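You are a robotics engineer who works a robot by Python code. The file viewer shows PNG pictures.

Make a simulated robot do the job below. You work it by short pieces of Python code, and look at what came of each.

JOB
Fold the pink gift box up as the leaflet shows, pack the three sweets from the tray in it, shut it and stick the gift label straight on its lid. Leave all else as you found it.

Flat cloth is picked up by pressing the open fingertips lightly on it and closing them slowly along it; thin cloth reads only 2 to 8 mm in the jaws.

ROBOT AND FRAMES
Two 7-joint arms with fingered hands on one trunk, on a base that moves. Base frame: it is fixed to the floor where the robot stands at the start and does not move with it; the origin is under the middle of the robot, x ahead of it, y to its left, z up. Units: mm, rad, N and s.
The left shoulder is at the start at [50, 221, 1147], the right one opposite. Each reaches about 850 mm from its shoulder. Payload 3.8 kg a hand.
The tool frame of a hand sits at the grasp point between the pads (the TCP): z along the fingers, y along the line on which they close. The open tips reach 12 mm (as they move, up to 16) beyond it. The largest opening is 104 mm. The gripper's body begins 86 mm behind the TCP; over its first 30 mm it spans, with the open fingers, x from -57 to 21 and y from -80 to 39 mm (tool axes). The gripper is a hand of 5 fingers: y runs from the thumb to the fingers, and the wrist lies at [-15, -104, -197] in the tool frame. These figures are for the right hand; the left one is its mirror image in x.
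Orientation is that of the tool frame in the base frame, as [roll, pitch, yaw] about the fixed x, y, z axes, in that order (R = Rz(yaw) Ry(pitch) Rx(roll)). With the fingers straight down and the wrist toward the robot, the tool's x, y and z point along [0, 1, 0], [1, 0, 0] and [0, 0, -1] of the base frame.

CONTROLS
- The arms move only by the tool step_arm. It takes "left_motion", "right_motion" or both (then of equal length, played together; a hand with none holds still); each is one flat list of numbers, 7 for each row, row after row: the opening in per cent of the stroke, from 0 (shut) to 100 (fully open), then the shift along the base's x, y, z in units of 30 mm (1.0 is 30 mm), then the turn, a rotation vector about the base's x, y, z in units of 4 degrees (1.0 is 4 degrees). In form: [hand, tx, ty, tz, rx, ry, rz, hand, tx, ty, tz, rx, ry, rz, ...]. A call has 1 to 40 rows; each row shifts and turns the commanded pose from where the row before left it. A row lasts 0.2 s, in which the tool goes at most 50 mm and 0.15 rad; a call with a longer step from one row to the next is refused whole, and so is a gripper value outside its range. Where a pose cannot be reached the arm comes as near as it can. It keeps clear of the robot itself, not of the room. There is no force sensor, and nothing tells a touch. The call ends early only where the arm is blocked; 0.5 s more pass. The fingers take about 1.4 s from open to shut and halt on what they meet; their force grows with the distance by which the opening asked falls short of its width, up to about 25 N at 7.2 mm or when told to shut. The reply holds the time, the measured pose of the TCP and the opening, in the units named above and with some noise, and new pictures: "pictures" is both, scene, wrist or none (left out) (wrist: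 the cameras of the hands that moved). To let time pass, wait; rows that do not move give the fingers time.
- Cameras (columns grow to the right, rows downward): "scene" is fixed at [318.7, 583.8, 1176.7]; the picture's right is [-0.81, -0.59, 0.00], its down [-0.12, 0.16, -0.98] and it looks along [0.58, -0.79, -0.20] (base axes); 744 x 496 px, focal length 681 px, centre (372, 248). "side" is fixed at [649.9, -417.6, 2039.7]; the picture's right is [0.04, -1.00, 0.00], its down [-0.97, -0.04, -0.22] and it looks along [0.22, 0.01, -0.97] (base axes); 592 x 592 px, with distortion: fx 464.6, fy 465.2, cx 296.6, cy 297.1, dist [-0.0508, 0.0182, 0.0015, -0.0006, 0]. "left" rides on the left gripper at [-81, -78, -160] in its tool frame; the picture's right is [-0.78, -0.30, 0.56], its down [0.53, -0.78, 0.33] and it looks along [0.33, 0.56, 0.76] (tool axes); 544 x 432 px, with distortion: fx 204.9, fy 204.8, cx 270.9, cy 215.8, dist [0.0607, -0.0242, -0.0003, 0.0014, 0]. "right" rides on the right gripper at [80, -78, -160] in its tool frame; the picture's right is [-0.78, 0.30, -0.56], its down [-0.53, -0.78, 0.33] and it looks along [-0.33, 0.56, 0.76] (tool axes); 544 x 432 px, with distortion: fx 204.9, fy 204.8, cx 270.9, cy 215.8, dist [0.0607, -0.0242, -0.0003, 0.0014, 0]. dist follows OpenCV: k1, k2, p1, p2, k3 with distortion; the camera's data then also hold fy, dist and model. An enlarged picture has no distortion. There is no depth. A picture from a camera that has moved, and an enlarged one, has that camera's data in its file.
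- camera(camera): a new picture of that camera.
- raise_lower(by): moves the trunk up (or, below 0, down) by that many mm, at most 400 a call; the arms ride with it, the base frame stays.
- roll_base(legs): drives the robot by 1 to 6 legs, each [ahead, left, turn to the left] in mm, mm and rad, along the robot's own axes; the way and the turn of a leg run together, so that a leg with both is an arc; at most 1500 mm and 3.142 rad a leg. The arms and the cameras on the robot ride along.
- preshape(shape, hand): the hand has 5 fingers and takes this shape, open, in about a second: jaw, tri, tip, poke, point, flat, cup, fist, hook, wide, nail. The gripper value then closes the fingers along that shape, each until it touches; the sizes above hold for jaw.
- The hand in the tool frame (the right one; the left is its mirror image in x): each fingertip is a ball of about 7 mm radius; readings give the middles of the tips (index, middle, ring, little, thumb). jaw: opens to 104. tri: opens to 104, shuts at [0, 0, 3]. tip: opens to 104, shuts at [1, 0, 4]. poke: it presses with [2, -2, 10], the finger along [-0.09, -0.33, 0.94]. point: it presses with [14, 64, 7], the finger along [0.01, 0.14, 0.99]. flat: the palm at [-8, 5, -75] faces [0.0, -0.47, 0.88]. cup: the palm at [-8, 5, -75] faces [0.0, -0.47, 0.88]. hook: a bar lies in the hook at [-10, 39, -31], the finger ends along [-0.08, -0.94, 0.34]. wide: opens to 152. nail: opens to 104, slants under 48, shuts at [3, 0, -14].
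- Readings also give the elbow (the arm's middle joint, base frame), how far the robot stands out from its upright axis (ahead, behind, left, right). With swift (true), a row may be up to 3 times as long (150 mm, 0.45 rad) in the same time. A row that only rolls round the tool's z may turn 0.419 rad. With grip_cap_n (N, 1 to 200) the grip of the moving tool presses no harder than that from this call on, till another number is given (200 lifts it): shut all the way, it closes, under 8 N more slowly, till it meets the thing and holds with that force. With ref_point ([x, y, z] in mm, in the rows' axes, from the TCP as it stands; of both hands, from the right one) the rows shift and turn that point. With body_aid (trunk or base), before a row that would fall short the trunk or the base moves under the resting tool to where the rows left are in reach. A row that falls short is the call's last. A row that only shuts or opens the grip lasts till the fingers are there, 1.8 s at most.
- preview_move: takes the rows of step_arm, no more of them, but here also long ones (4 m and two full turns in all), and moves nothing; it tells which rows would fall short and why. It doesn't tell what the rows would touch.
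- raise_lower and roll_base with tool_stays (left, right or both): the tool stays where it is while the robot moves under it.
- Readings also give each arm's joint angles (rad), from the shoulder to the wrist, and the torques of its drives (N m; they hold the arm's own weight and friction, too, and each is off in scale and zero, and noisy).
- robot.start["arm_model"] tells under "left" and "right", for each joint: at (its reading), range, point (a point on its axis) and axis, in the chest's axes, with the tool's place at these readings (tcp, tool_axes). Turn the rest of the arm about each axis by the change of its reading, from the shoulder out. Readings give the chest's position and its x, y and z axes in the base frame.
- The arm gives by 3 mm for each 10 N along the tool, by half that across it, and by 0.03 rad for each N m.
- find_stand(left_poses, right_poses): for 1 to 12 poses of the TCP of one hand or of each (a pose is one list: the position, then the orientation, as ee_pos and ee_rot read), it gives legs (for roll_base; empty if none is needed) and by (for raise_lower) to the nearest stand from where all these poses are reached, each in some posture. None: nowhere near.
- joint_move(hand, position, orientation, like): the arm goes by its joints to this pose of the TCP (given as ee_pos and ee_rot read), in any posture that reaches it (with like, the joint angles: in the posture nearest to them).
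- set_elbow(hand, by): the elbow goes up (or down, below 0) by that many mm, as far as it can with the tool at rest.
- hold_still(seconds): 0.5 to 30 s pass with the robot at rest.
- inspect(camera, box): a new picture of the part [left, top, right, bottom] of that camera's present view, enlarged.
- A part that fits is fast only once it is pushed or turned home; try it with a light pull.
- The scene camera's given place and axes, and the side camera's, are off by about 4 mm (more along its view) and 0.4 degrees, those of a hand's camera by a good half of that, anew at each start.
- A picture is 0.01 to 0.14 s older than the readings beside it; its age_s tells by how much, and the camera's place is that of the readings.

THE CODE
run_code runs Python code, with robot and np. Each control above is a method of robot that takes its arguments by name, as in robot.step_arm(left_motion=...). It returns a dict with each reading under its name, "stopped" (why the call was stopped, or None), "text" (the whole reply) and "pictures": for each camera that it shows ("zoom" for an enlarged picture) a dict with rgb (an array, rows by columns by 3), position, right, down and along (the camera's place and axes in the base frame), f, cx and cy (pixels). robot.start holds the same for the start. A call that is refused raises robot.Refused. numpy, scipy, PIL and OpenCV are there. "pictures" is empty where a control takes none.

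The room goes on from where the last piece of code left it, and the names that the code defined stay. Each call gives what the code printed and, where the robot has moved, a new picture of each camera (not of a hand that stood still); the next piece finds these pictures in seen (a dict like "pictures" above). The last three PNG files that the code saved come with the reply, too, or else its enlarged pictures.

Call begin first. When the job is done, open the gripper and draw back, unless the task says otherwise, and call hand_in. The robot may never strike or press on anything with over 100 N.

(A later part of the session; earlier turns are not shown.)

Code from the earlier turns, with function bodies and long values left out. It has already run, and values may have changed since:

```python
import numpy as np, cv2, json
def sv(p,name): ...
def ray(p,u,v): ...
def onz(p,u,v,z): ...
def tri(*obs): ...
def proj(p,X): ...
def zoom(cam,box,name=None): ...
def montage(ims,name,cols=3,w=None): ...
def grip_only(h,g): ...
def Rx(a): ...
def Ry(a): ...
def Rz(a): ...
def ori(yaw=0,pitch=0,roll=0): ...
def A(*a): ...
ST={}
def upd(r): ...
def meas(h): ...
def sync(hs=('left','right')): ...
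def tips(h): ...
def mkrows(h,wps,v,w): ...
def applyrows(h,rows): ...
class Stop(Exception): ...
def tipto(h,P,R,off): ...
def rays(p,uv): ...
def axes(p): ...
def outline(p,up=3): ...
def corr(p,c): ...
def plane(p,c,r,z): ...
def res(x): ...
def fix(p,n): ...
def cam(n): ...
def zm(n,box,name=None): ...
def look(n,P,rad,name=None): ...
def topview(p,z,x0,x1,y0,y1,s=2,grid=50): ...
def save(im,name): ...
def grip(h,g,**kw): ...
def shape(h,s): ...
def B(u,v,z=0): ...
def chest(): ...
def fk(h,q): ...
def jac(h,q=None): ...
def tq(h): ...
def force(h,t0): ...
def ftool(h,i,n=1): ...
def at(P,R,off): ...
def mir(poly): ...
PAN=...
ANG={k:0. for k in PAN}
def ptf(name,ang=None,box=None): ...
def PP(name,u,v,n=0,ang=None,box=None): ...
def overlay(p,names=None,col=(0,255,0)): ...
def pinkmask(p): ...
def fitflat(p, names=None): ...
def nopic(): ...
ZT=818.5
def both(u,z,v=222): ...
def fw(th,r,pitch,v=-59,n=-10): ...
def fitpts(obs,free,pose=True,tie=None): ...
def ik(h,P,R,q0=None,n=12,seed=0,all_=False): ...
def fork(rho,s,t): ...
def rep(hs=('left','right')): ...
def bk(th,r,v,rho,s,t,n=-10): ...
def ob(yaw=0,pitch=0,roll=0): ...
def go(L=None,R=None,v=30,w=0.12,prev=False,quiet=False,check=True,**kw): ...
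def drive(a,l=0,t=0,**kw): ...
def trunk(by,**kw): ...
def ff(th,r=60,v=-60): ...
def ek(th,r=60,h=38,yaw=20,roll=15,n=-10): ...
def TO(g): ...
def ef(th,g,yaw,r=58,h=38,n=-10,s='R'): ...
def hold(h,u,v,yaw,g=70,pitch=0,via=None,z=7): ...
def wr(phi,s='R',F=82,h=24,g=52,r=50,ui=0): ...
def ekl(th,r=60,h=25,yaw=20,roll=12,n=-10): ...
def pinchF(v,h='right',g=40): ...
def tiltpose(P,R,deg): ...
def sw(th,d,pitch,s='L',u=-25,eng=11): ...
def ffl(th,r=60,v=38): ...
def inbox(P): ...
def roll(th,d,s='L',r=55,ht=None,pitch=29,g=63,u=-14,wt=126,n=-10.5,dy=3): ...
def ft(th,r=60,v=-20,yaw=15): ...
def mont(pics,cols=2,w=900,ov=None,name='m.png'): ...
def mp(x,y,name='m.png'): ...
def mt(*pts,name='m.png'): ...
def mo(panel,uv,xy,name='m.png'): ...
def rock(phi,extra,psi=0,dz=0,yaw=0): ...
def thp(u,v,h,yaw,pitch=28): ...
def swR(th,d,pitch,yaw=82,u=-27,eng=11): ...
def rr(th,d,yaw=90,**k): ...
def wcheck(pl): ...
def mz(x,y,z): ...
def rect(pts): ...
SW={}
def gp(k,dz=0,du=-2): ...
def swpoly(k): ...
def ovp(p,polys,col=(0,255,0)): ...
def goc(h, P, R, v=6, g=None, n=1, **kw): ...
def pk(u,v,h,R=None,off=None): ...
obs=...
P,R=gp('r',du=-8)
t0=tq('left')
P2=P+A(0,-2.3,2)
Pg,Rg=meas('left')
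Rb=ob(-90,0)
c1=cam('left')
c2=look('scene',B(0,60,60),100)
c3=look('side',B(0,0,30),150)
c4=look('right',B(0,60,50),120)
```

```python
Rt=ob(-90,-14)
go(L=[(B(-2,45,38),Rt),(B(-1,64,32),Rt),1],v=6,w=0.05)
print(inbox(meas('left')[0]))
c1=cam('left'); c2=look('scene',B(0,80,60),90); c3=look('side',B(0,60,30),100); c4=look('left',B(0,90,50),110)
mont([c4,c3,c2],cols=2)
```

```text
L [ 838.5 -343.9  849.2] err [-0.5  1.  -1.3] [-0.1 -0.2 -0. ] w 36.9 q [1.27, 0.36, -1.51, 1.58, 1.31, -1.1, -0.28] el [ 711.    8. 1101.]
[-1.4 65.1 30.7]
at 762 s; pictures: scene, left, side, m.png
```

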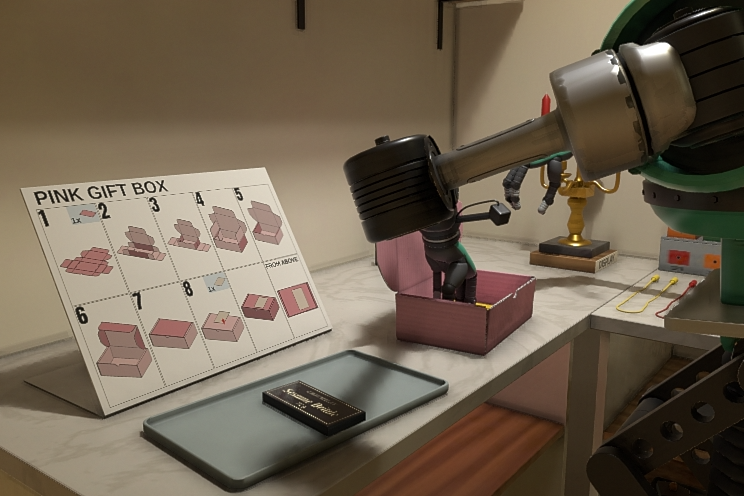

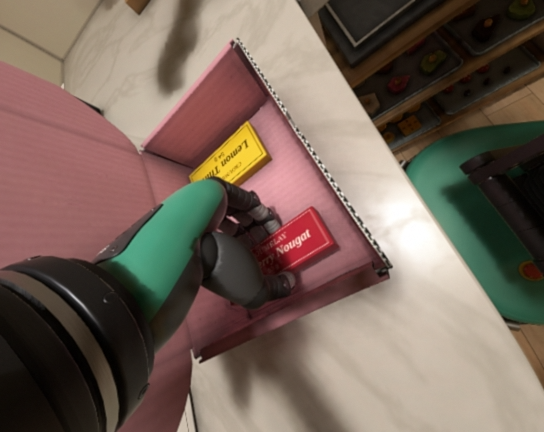

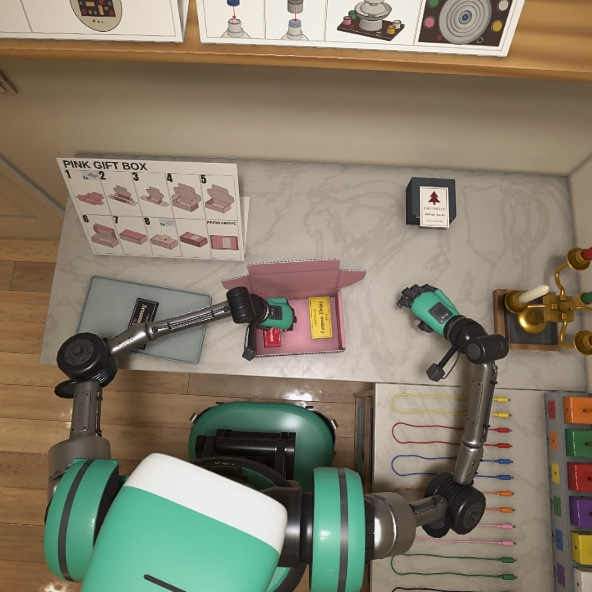

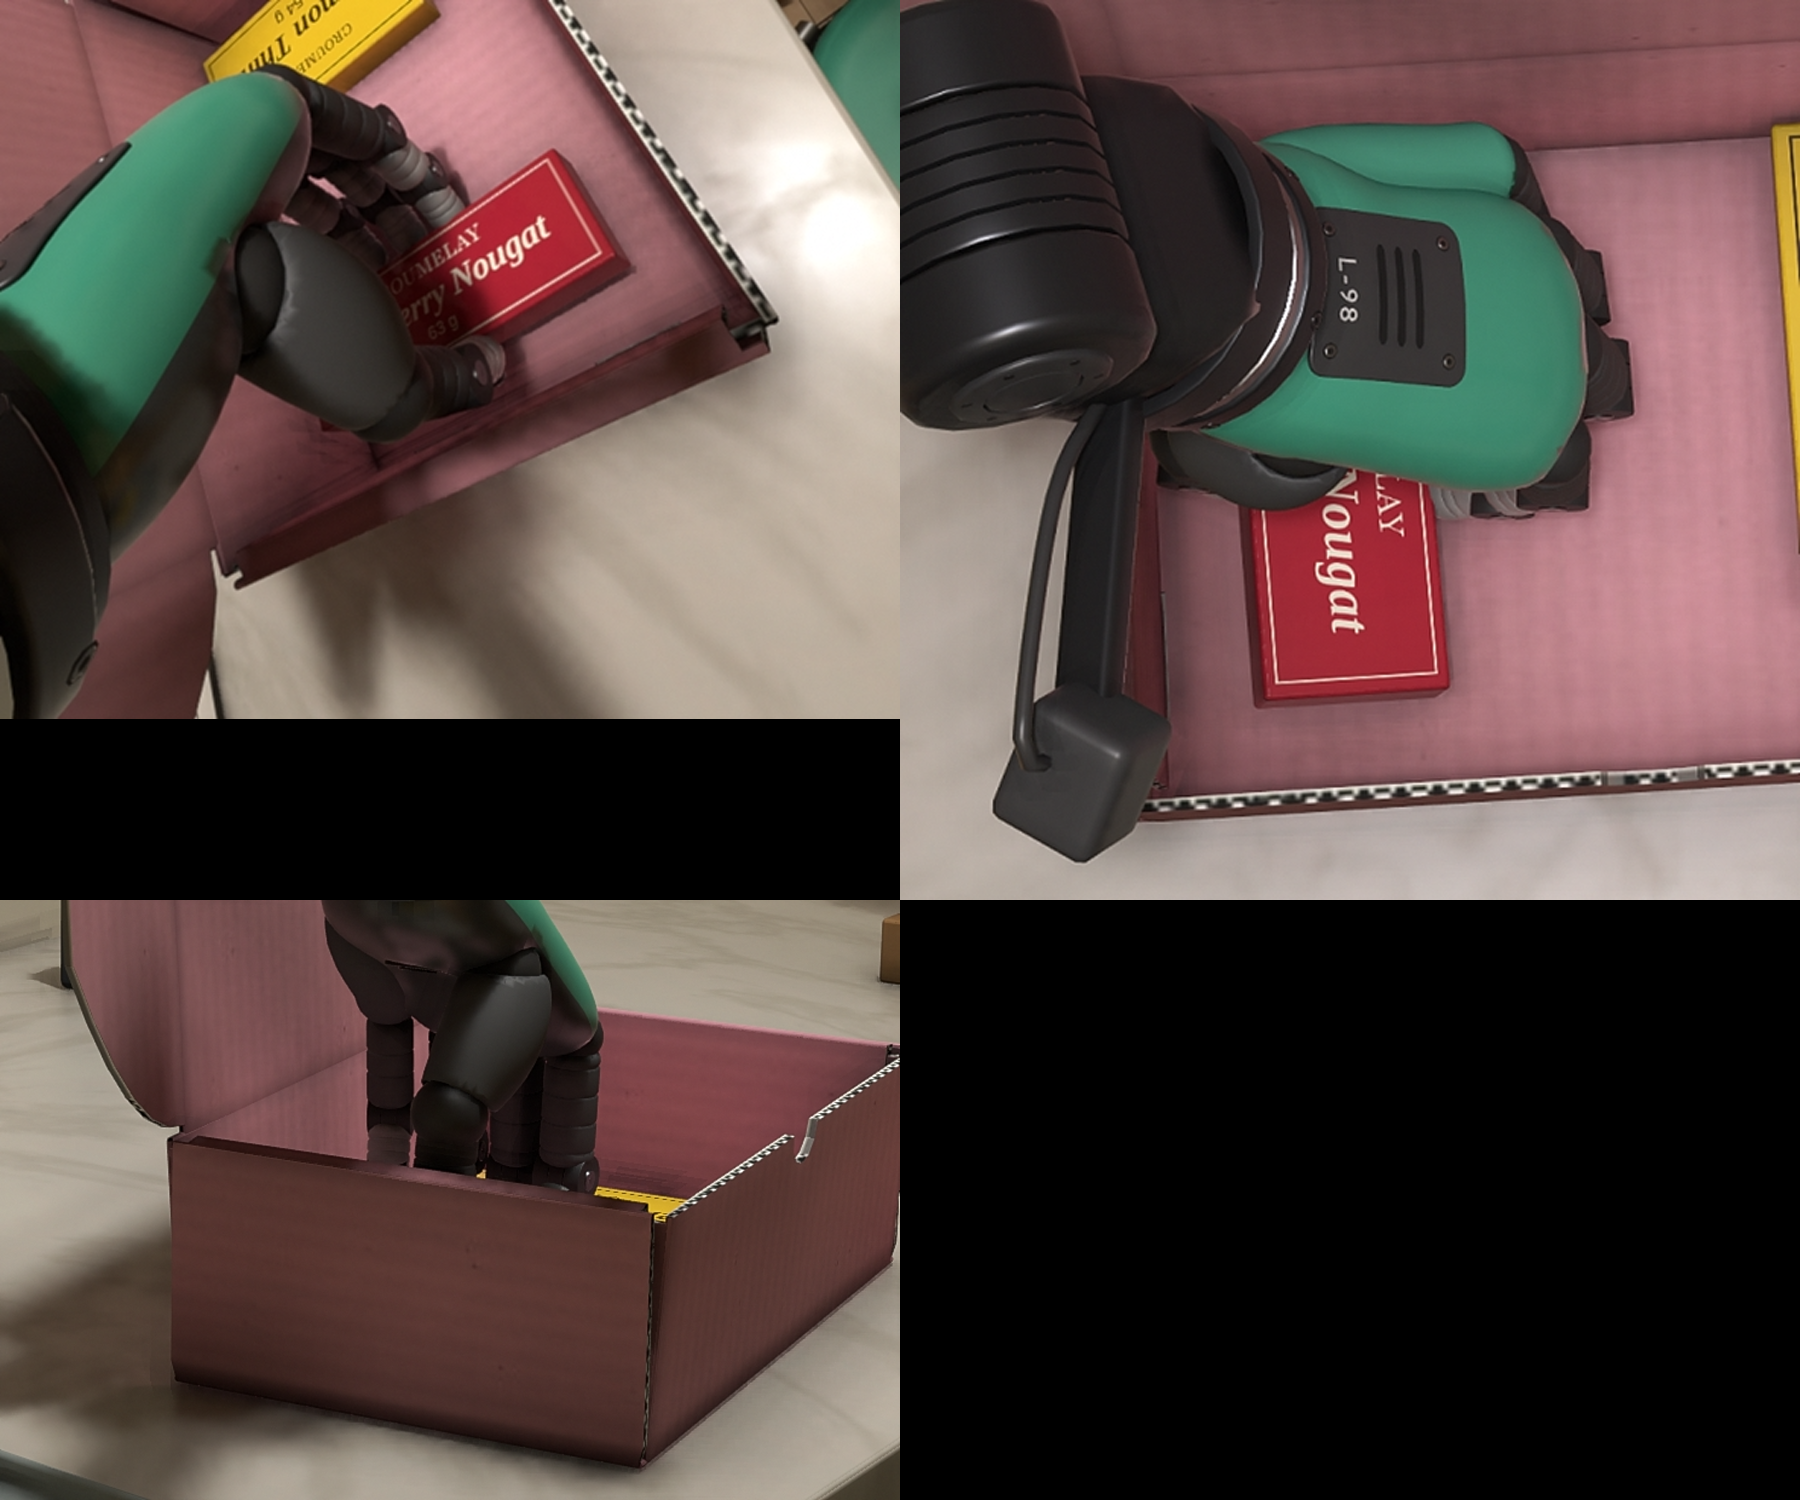

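```python
go(L=[(B(0,65,24.5),Rt),1],v=3); print(inbox(meas('left')[0]))
grip('left',44,grip_cap_n=10); go(L=[1],quiet=True)
go(L=[(B(-1,64,45),Rt),(B(-8,60,125),Rt)],v=10,quiet=True)
go(L=[(B(-25,260,150),Rb,66)],v=25,quiet=True)
P,R=gp('s',du=-5)
go(L=[(P+A(0,-20,120),R),(P+A(0,0,60),R),(P+A(0,0,24),R),1],v=20)
c1=look('left',SW['s']['c'],110); c3=look('side',B(0,0,30),150)
mont([ovp(c1,[swpoly('s')]),c3])
print(tips('left'),P)
```

```text
L [ 839.9 -344.3  842.9] err [ 0.  -0.5 -0.1] [-0.1 -0.2 -0. ] w 36.9 q [1.26, 0.36, -1.52, 1.57, 1.31, -1.09, -0.29] el [ 711.    8. 1098.]
[-0.  64.5 24.4]
L [832.1   5.9 861.9] err [ 0.2  1.6 -0.6] [0.1 0.1 0. ] w 68.9 q [1.03, 1.2, -1.23, 1.59, 2.02, -1.27, -1.56] el [ 562.  196. 1141.]
[[817.8 -33.2 857.8]
 [835.1 -36.2 858. ]
 [852.2 -40.  861.6]
 [866.  -44.8 874.9]
 [840.3  47.8 859. ]] [831.9   4.3 838.5]
at 774 s; pictures: scene, left, side, m.png
```

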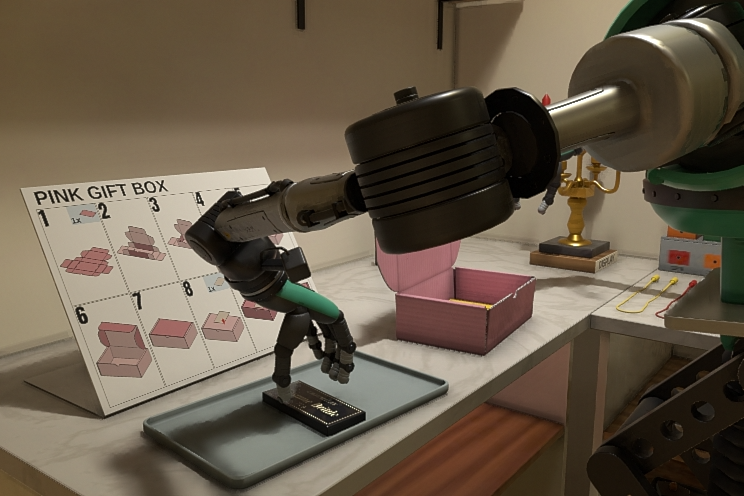

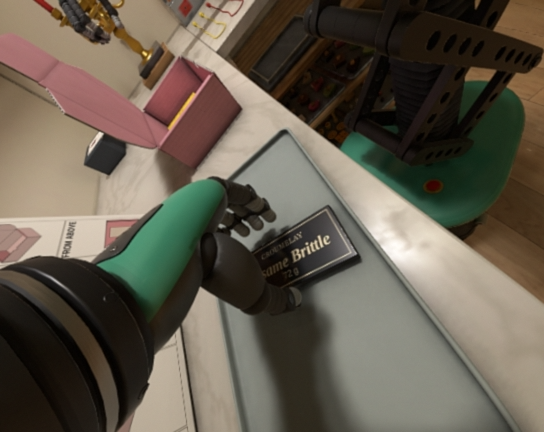

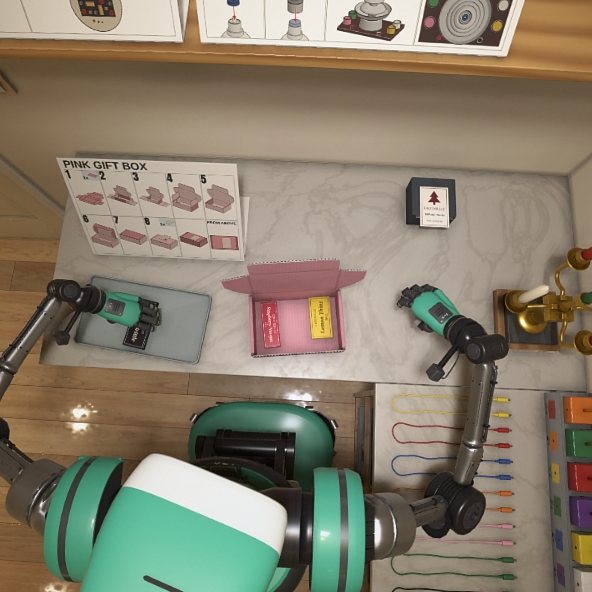

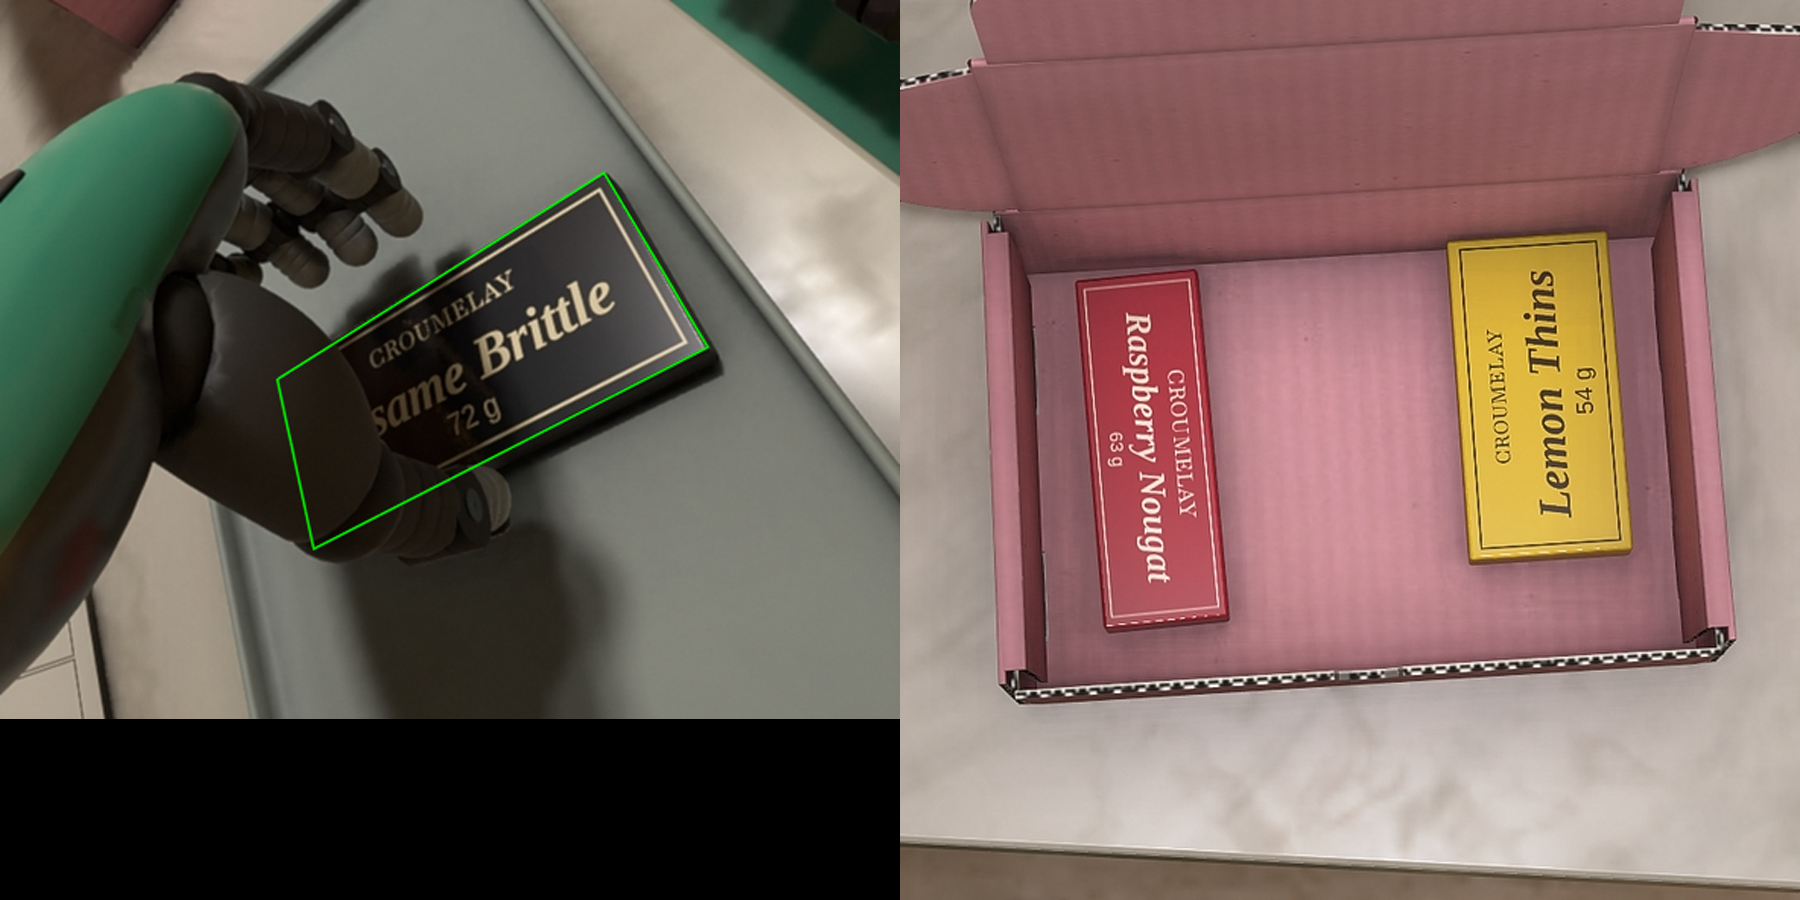

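```python
print('rasp',[inbox(mz(*p,ZT+17)) for p in [(1075,281),(1197,270),(1229,615),(1105,627)]])
t0=tq('left'); P2=P+A(0,-1,0)
go(L=[(P2+A(0,0,12),R),(P2,R),1],v=4); print(force('left',t0))
print(grip('left',0,grip_cap_n=10)); go(L=[2],quiet=True); print(ST['left_gripper_width'],ST['left_fingertips'])
Pg,Rg=meas('left'); print(Pg, Rz(-SW['s']['a'])@(SW['s']['c']-Pg))
go(L=[(P2+A(0,0,25),R)],v=6,quiet=True)
go(L=[(P2+A(0,-10,115),R)],v=15,quiet=True)
print(ST['left_gripper_width'])
go(L=[(B(-22,260,140),Rb),(B(-18,6,135),Rb),(B(-4,6,105),Rb),(B(-3,6,42),Rb),1],v=20)
print(inbox(meas('left')[0]))
c3=look('side',B(0,0,30),120); c4=look('right',B(0,0,30),110); c1=look('left',B(0,0,20),120)
mont([c3,c4,c1],cols=2)
```

```text
rasp [array([66.9, 91.4, 17. ]), array([68.2, 49.5, 17. ]), array([-50.5,  44.6,  17. ]), array([-52.1,  86.3,  17. ])]
L [833.9   4.5 838.4] err [ 2.   1.2 -0.1] [0.1 0.1 0. ] w 68.9 q [1.0, 1.17, -1.23, 1.55, 2.0, -1.24, -1.59] el [ 565.  190. 1130.]
[-1.1  0.3  3.1]
54.4
52.0 [[-6.5, 32.2, 4.4], [10.8, 32.4, 4.8], [27.5, 31.7, 0.1], [42.7, 42.8, -11.4], [-0.9, -36.4, 3.2]]
[834.    4.5 837.9] [ 2.9 -0.6 -1.9]
51.9
L [ 844.3 -402.8  858.3] err [ 1.7  0.  -2.2] [0.3 0.1 0. ] w 52.5 q [1.2, 0.32, -1.46, 1.54, 1.35, -0.9, -0.35] el [ 705.    0. 1083.]
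[-1.3  5.9 39.8]
at 786 s; pictures: scene, left, side, m.png
```

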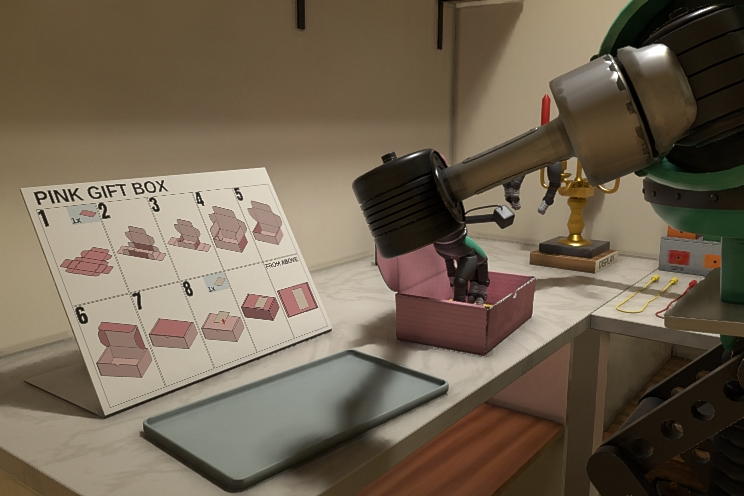

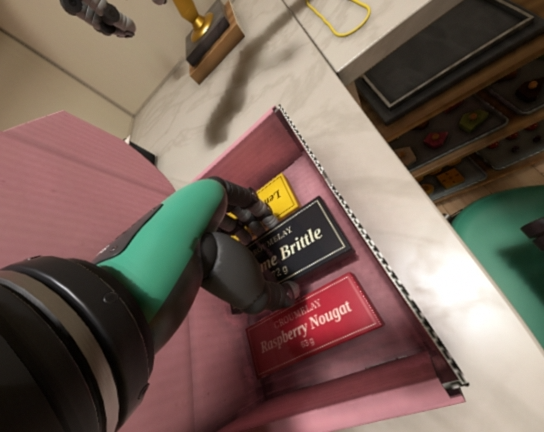

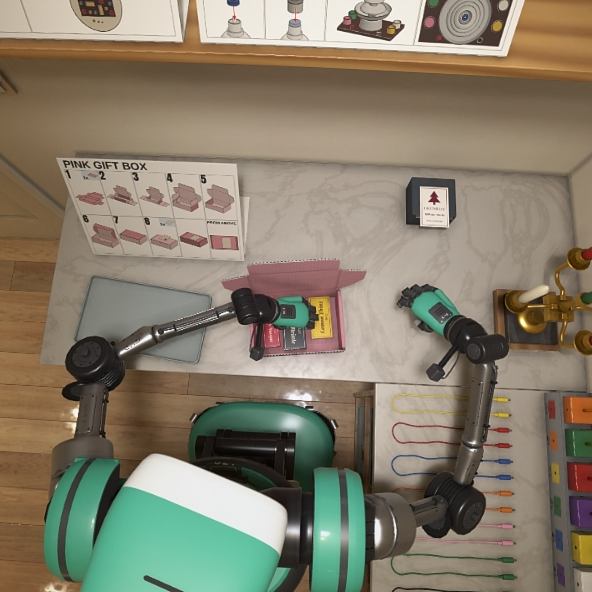

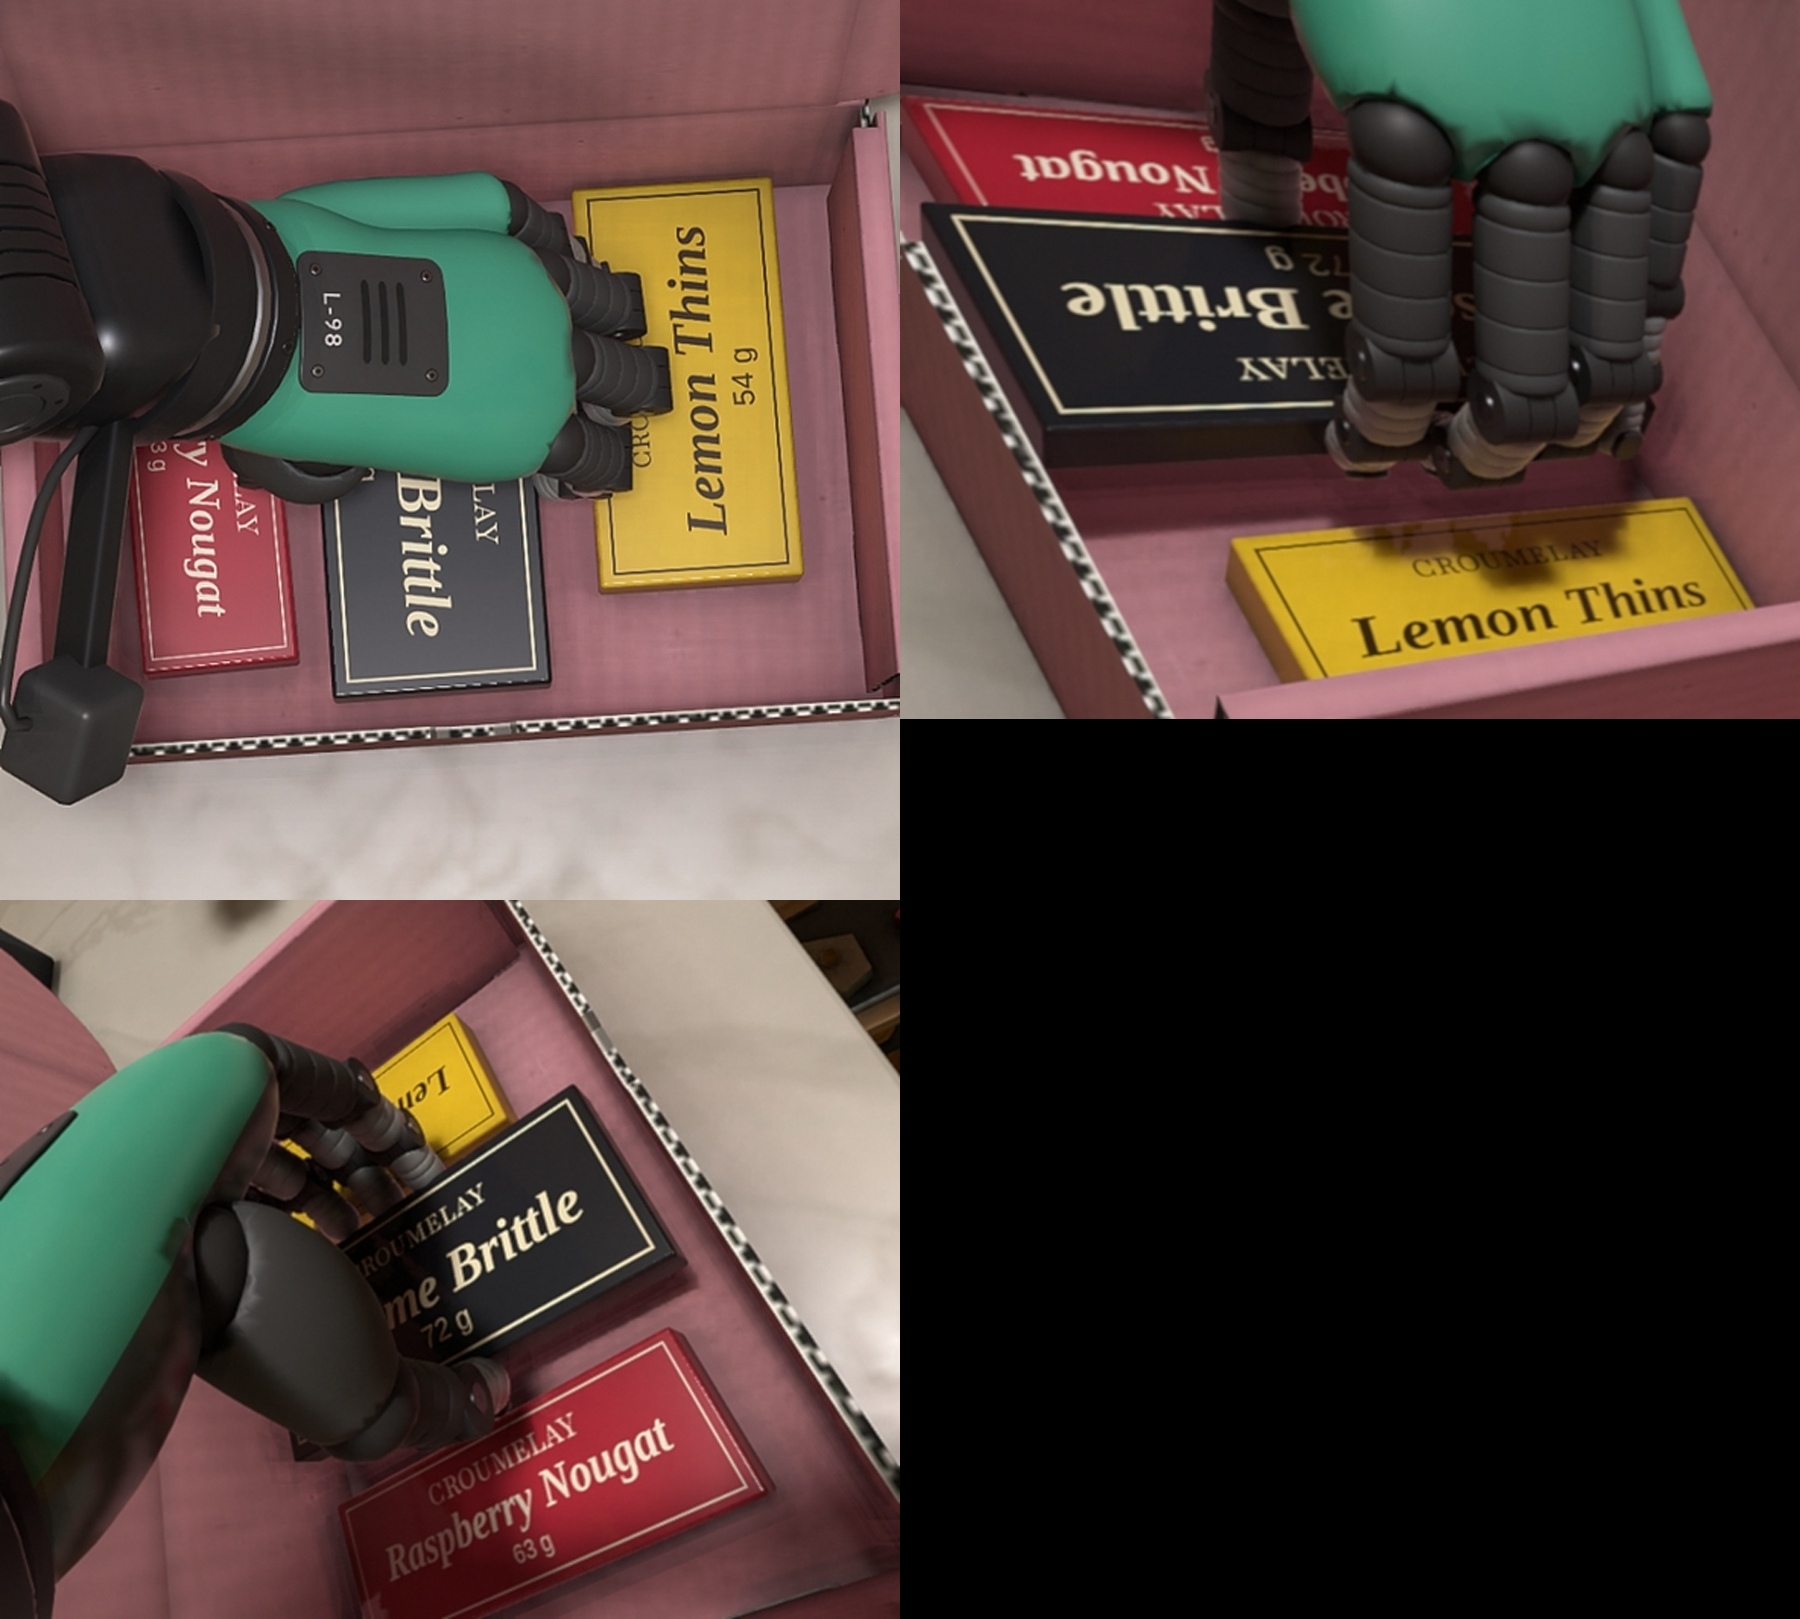

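```python
t0=tq('left')
go(L=[(B(1.5,4,36),Rb),(B(1.5,4,27.5),Rb),1],v=3); print(inbox(meas('left')[0]),force('left',t0))
grip('left',59,grip_cap_n=10); go(L=[1],quiet=True)
go(L=[(B(1.5,4,45),Rb),(B(-12,10,130),Rb),(B(-30,230,150),Rb)],v=18,quiet=True)
c3=look('side',B(0,0,30),150); c4=look('right',B(0,0,30),130)
mont([c3,c4],cols=2)
```

```text
L [ 848.7 -403.2  844.9] err [ 1.4  1.2 -1.1] [0.1 0.1 0. ] w 52.5 q [1.18, 0.3, -1.46, 1.49, 1.35, -0.88, -0.38] el [ 706.   -5. 1079.]
[ 3.   5.  26.4] [-0.2 -1.4  1.4]
at 794 s; pictures: scene, left, side, m.png
```

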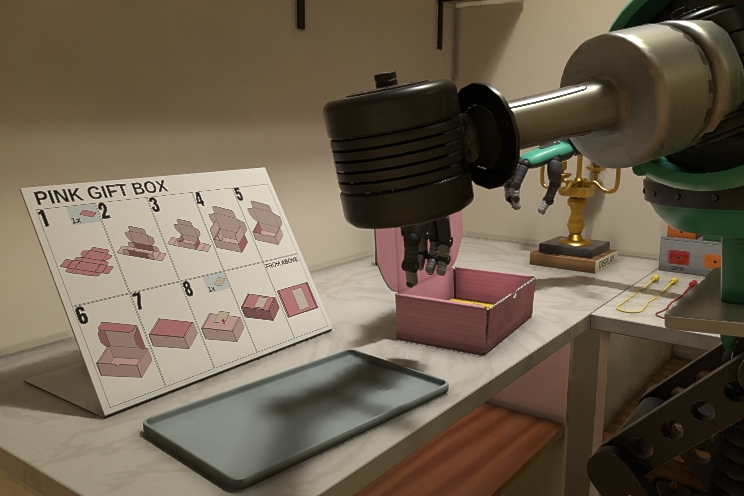

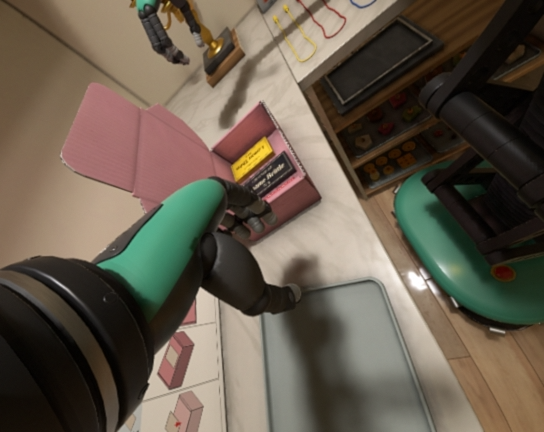

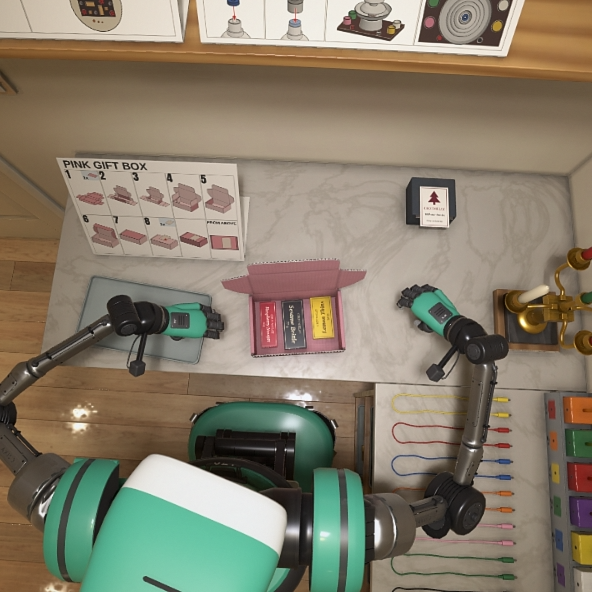

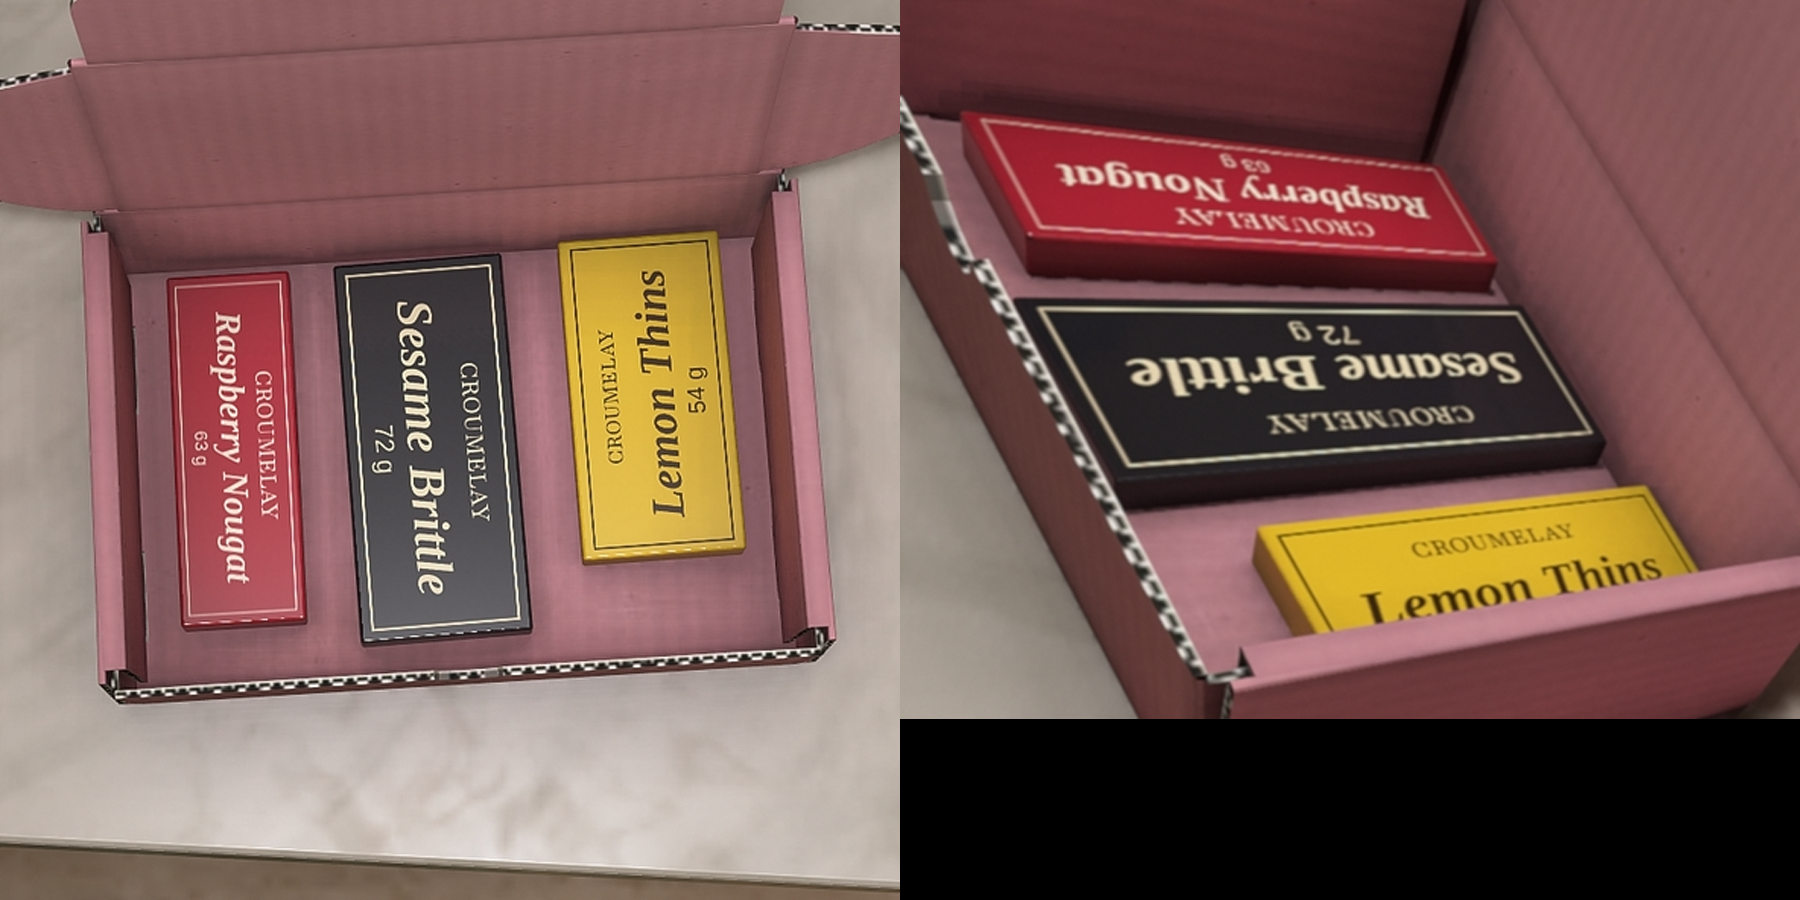

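```python
print(PAN['flR'],PAN['tuck'],PAN['lid'],sep='\n')
print('sweets',[inbox(mz(*p,ZT+17)) for p in [(167,277),(184,626),(333,267),(500,254),(533,629),(362,642),(718,232),(745,548)]])
ANG.update(flL=0,flR=-3)
c1=look('scene',B(78,130,140),100); c2=look('right',B(78,-130,140),120); c3=look('side',B(78,0,200),210); c4=look('scene',B(78,-130,160),130)
mont([c1,c2,c3,c4],cols=2,ov=['flL','flR','lid','tuck'])
```

```text
('lid', (0, -104.5), (0, -1), [(148, -104.5), (152, -120), (163, -136), (185, -154), (211, -168), (264, -168), (284, -104.5)])
('lid', (292.5, 0), (1, 0), [(292.5, -100), (340, -100), (354, -94), (359.5, -80), (359.5, 80), (354, 94), (340, 100), (292.5, 100)])
('K', (147.5, 0), (1, 0), [(147.5, -104.5), (292.5, -104.5), (292.5, 104.5), (147.5, 104.5)])
sweets [array([68.5, 94. , 17. ]), array([-51.3,  93.3,  17. ]), array([68.6, 37.1, 17. ]), array([ 69.7, -20.2,  17. ]), array([-59.3, -23.3,  17. ]), array([-60.2,  34.1,  17. ]), array([ 72.9, -95.3,  17. ]), array([-36.3, -96.2,  17. ])]
at 794 s; pictures: m.png
```

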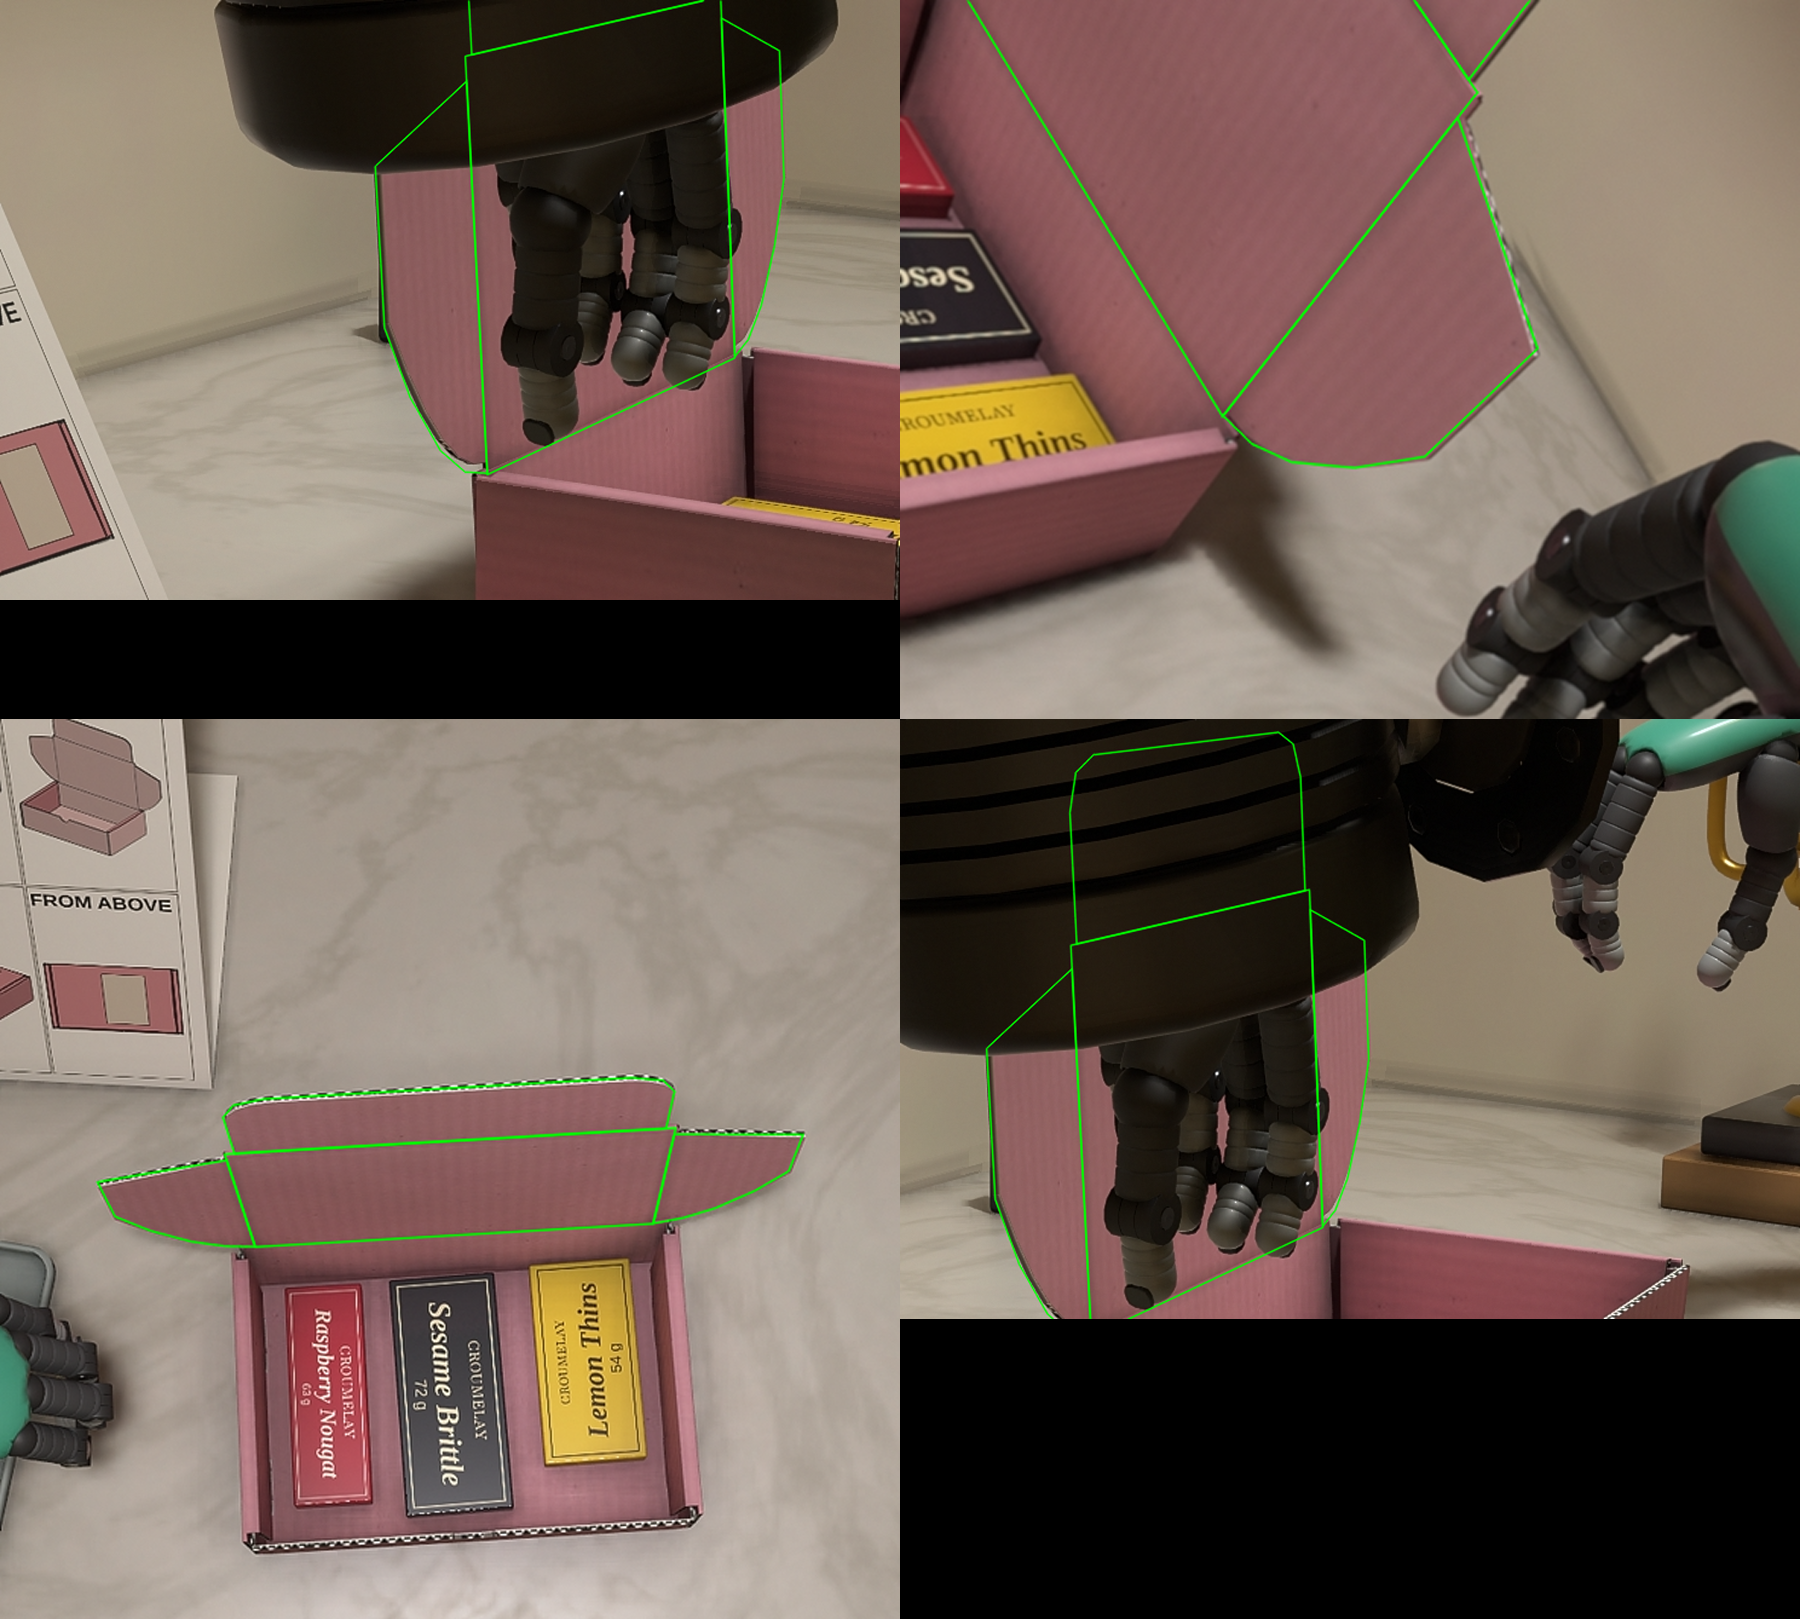

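```python
print(ST['chest'] if 'chest' in ST else [k for k in ST])
LID0=ANG['lid']; K0=ANG['K']
def lidang(phi): return phi+(90-ANG['K'])   # phi: lid tilt from upright, forward positive
print('phi now',LID0-(90-K0))
def tkp(h,th,pitch,phi=-4,r=52,v=None,g=None):
    sg=1 if h=='left' else -1; v=15*sg if v is None else v
    R=ob(0,pitch)@Rz(4.5*sg)
    P=at(PP('tuck',292.5+r,v,0,{'lid':lidang(phi),'tuck':th}),R,A(0,0,3))
    return (P,R) if g is None else (P,R,g)
print(np.abs(tkp('left',0,0)[1]-ob(-4.5,0)).max())
def flp(s,th,yaw=70,pitch=50,phi=-4,r=48,sl=100,n=-9):
    sg=1 if s=='L' else -1; R=ob(-yaw*sg,pitch)
    return (at(PP('fl'+s,147.5+sl,sg*(104.5+r),n,{'lid':lidang(phi),'fl'+s:th}),R,A(-1.8*sg,3.2,3.7)),R)
for dx in (0,45,90):
    print('back',dx)
    for nm,h,p in [('tk0','left',tkp('left',0,0)),('tk100','left',tkp('left',100,80)),('tk70R','right',tkp('right',70,58)),('flR0','right',flp('R',-10)),('flR114','right',flp('R',114)),('flL0','left',flp('L',-10)),('flL95','left',flp('L',95))]:
        e,d,q=ik(h,p[0]+A(dx,0,0),p[1],n=3); print(' ',nm,inbox(p[0]),e,q,'W',p[0]+p[1]@A(15 if h=='left' else -15,-104,-197))
nopic()
```

```text
['stopped', 'clock', 'left_ee_pos', 'left_ee_rot', 'left_gripper_width', 'left_shape', 'left_fingertips', 'left_joint angles', 'left_joint torques', 'left_elbow', 'right_ee_pos', 'right_ee_rot', 'right_gripper_width', 'right_shape', 'right_fingertips', 'right_joint angles', 'right_joint torques', 'right_elbow', 'trunk travel left (down, up)', 'robot x, y, heading', 'stands out', 'chest position', 'chest axes', "left joints allow a turn about the tool's z of", "right joints allow a turn about the tool's z of", 'right hand out of reach, approached as far as the arm can']
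phi now -3.950916130421035
1.1102230246251565e-16
back 0
  tk0 [ 91.8  15.  273.9] 0.0 [ 1.7  0.1 -1.4  1.5  1.  -1.6  1.3] W [ 831.9 -371.6 1289.4]
  tk100 [ 33.5  15.  214.1] 0.0 [ 0.2 -0.  -1.1  1.7 -1.9 -1.1  1.5] W [ 665.1 -388.   965.9]
  tk70R [ 38.2 -15.  241.8] 0.0 [-0.3 -0.3 -0.1  2.5  0.3 -0.5 -0.7] W [ 667.6 -464.3 1077.8]
  flR0 [ 102.2 -155.4  172.9] 0.0 [ 0.7  0.6 -0.1  1.   2.  -1.6 -1.5] W [ 923.5 -767.9 1038.4]
  flR114 [ 37.7 -98.4 177.4] 0.0 [ 0.3  0.6  0.1  1.5  2.  -1.5 -1.3] W [ 853.7 -717.4 1042.9]
  flL0 [102.2 155.4 172.9] 0.0 [ 0.6  0.8 -0.7  1.8  2.2 -0.5 -1.3] W [ 852.2  -41.  1038.4]
  flL95 [ 36.6 114.5 177.5] 0.0 [ 0.6  0.9 -0.9  2.   2.2 -0.3 -1.2] W [ 790.9  -88.1 1042.9]
back 45
  tk0 [ 91.8  15.  273.9] 0.0 [ 1.7  0.1 -1.4  1.3  1.  -1.5  1.2] W [ 831.9 -371.6 1289.4]
  tk100 [ 33.5  15.  214.1] 0.0 [ 0.5 -0.  -1.1  1.6 -1.7 -1.2  1.5] W [ 665.1 -388.   965.9]
  tk70R [ 38.2 -15.  241.8] 0.0 [-0.1 -0.3 -0.1  2.3  0.3 -0.6 -0.6] W [ 667.6 -464.3 1077.8]
  flR0 [ 102.2 -155.4  172.9] 0.0 [ 1.   0.5 -0.2  0.6  2.  -1.6 -1.6] W [ 923.5 -767.9 1038.4]
  flR114 [ 37.7 -98.4 177.4] 0.0 [ 0.5  0.5  0.   1.3  2.  -1.5 -1.3] W [ 853.7 -717.4 1042.9]
  flL0 [102.2 155.4 172.9] 0.0 [ 0.7  0.7 -0.7  1.6  2.2 -0.6 -1.3] W [ 852.2  -41.  1038.4]
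  flL95 [ 36.6 114.5 177.5] 0.0 [ 0.7  0.8 -0.9  1.8  2.2 -0.3 -1.2] W [ 790.9  -88.1 1042.9]
back 90
  tk0 [ 91.8  15.  273.9] 0.0 [ 1.7 -0.  -1.4  1.   1.  -1.4  1.1] W [ 831.9 -371.6 1289.4]
  tk100 [ 33.5  15.  214.1] 0.0 [ 0.6 -0.  -1.1  1.4 -1.6 -1.2  1.6] W [ 665.1 -388.   965.9]
  tk70R [ 38.2 -15.  241.8] 0.0 [ 0.  -0.3 -0.   2.2  0.3 -0.5 -0.6] W [ 667.6 -464.3 1077.8]
  flR0 [ 102.2 -155.4  172.9] 1.63 [ 1.4  0.5 -2.4  0.2  0.8  1.6  1.2] W [ 923.5 -767.9 1038.4]
  flR114 [ 37.7 -98.4 177.4] 0.0 [ 0.7  0.5 -0.1  1.1  2.  -1.5 -1.4] W [ 853.7 -717.4 1042.9]
  flL0 [102.2 155.4 172.9] 0.0 [ 0.8  0.6 -0.8  1.3  2.3 -0.7 -1.4] W [ 852.2  -41.  1038.4]
  flL95 [ 36.6 114.5 177.5] 0.0 [ 0.8  0.7 -0.9  1.7  2.2 -0.5 -1.3] W [ 790.9  -88.1 1042.9]
at 794 s; pictures: a.png
```

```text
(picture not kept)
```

```python
drive(-35,0,0)
grip('right',100); shape('right','poke')
p0=tkp('left',0,0,v=35)
go(L=[(B(-10,230,300),ob(-60,0),45),(B(60,80,340),ob(-20,0)),(p0[0]+A(0,0,50),p0[1])],v=28,w=0.12)
try:
    go(L=[p0]+[tkp('left',th,p,v=35) for th,p in [(15,10),(30,22),(45,35),(60,47),(75,60),(90,72),(101,80)]],prev=True,v=8,w=0.06)
except Stop as e: print(e)
c1=cam('left'); c2=look('side',B(78,0,250),170); c3=look('right',B(78,0,250),190); c4=look('scene',B(78,0,250),170)
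mont([c1,c2,c3,c4],ov=['lid','tuck'])
```

```text
None [378.4, -284.2, -0.005]
L [ 933.4 -363.  1142.7] err [-0.8  1.7  0.3] [-0.3  0.1  0.2] w 47.4 q [1.8, 0.13, -1.37, 1.35, 1.06, -1.59, 1.19] el [ 699.  -57. 1258.]
33 rows: every row is in reach
at 806 s; pictures: scene, right, left, side, m.png
```

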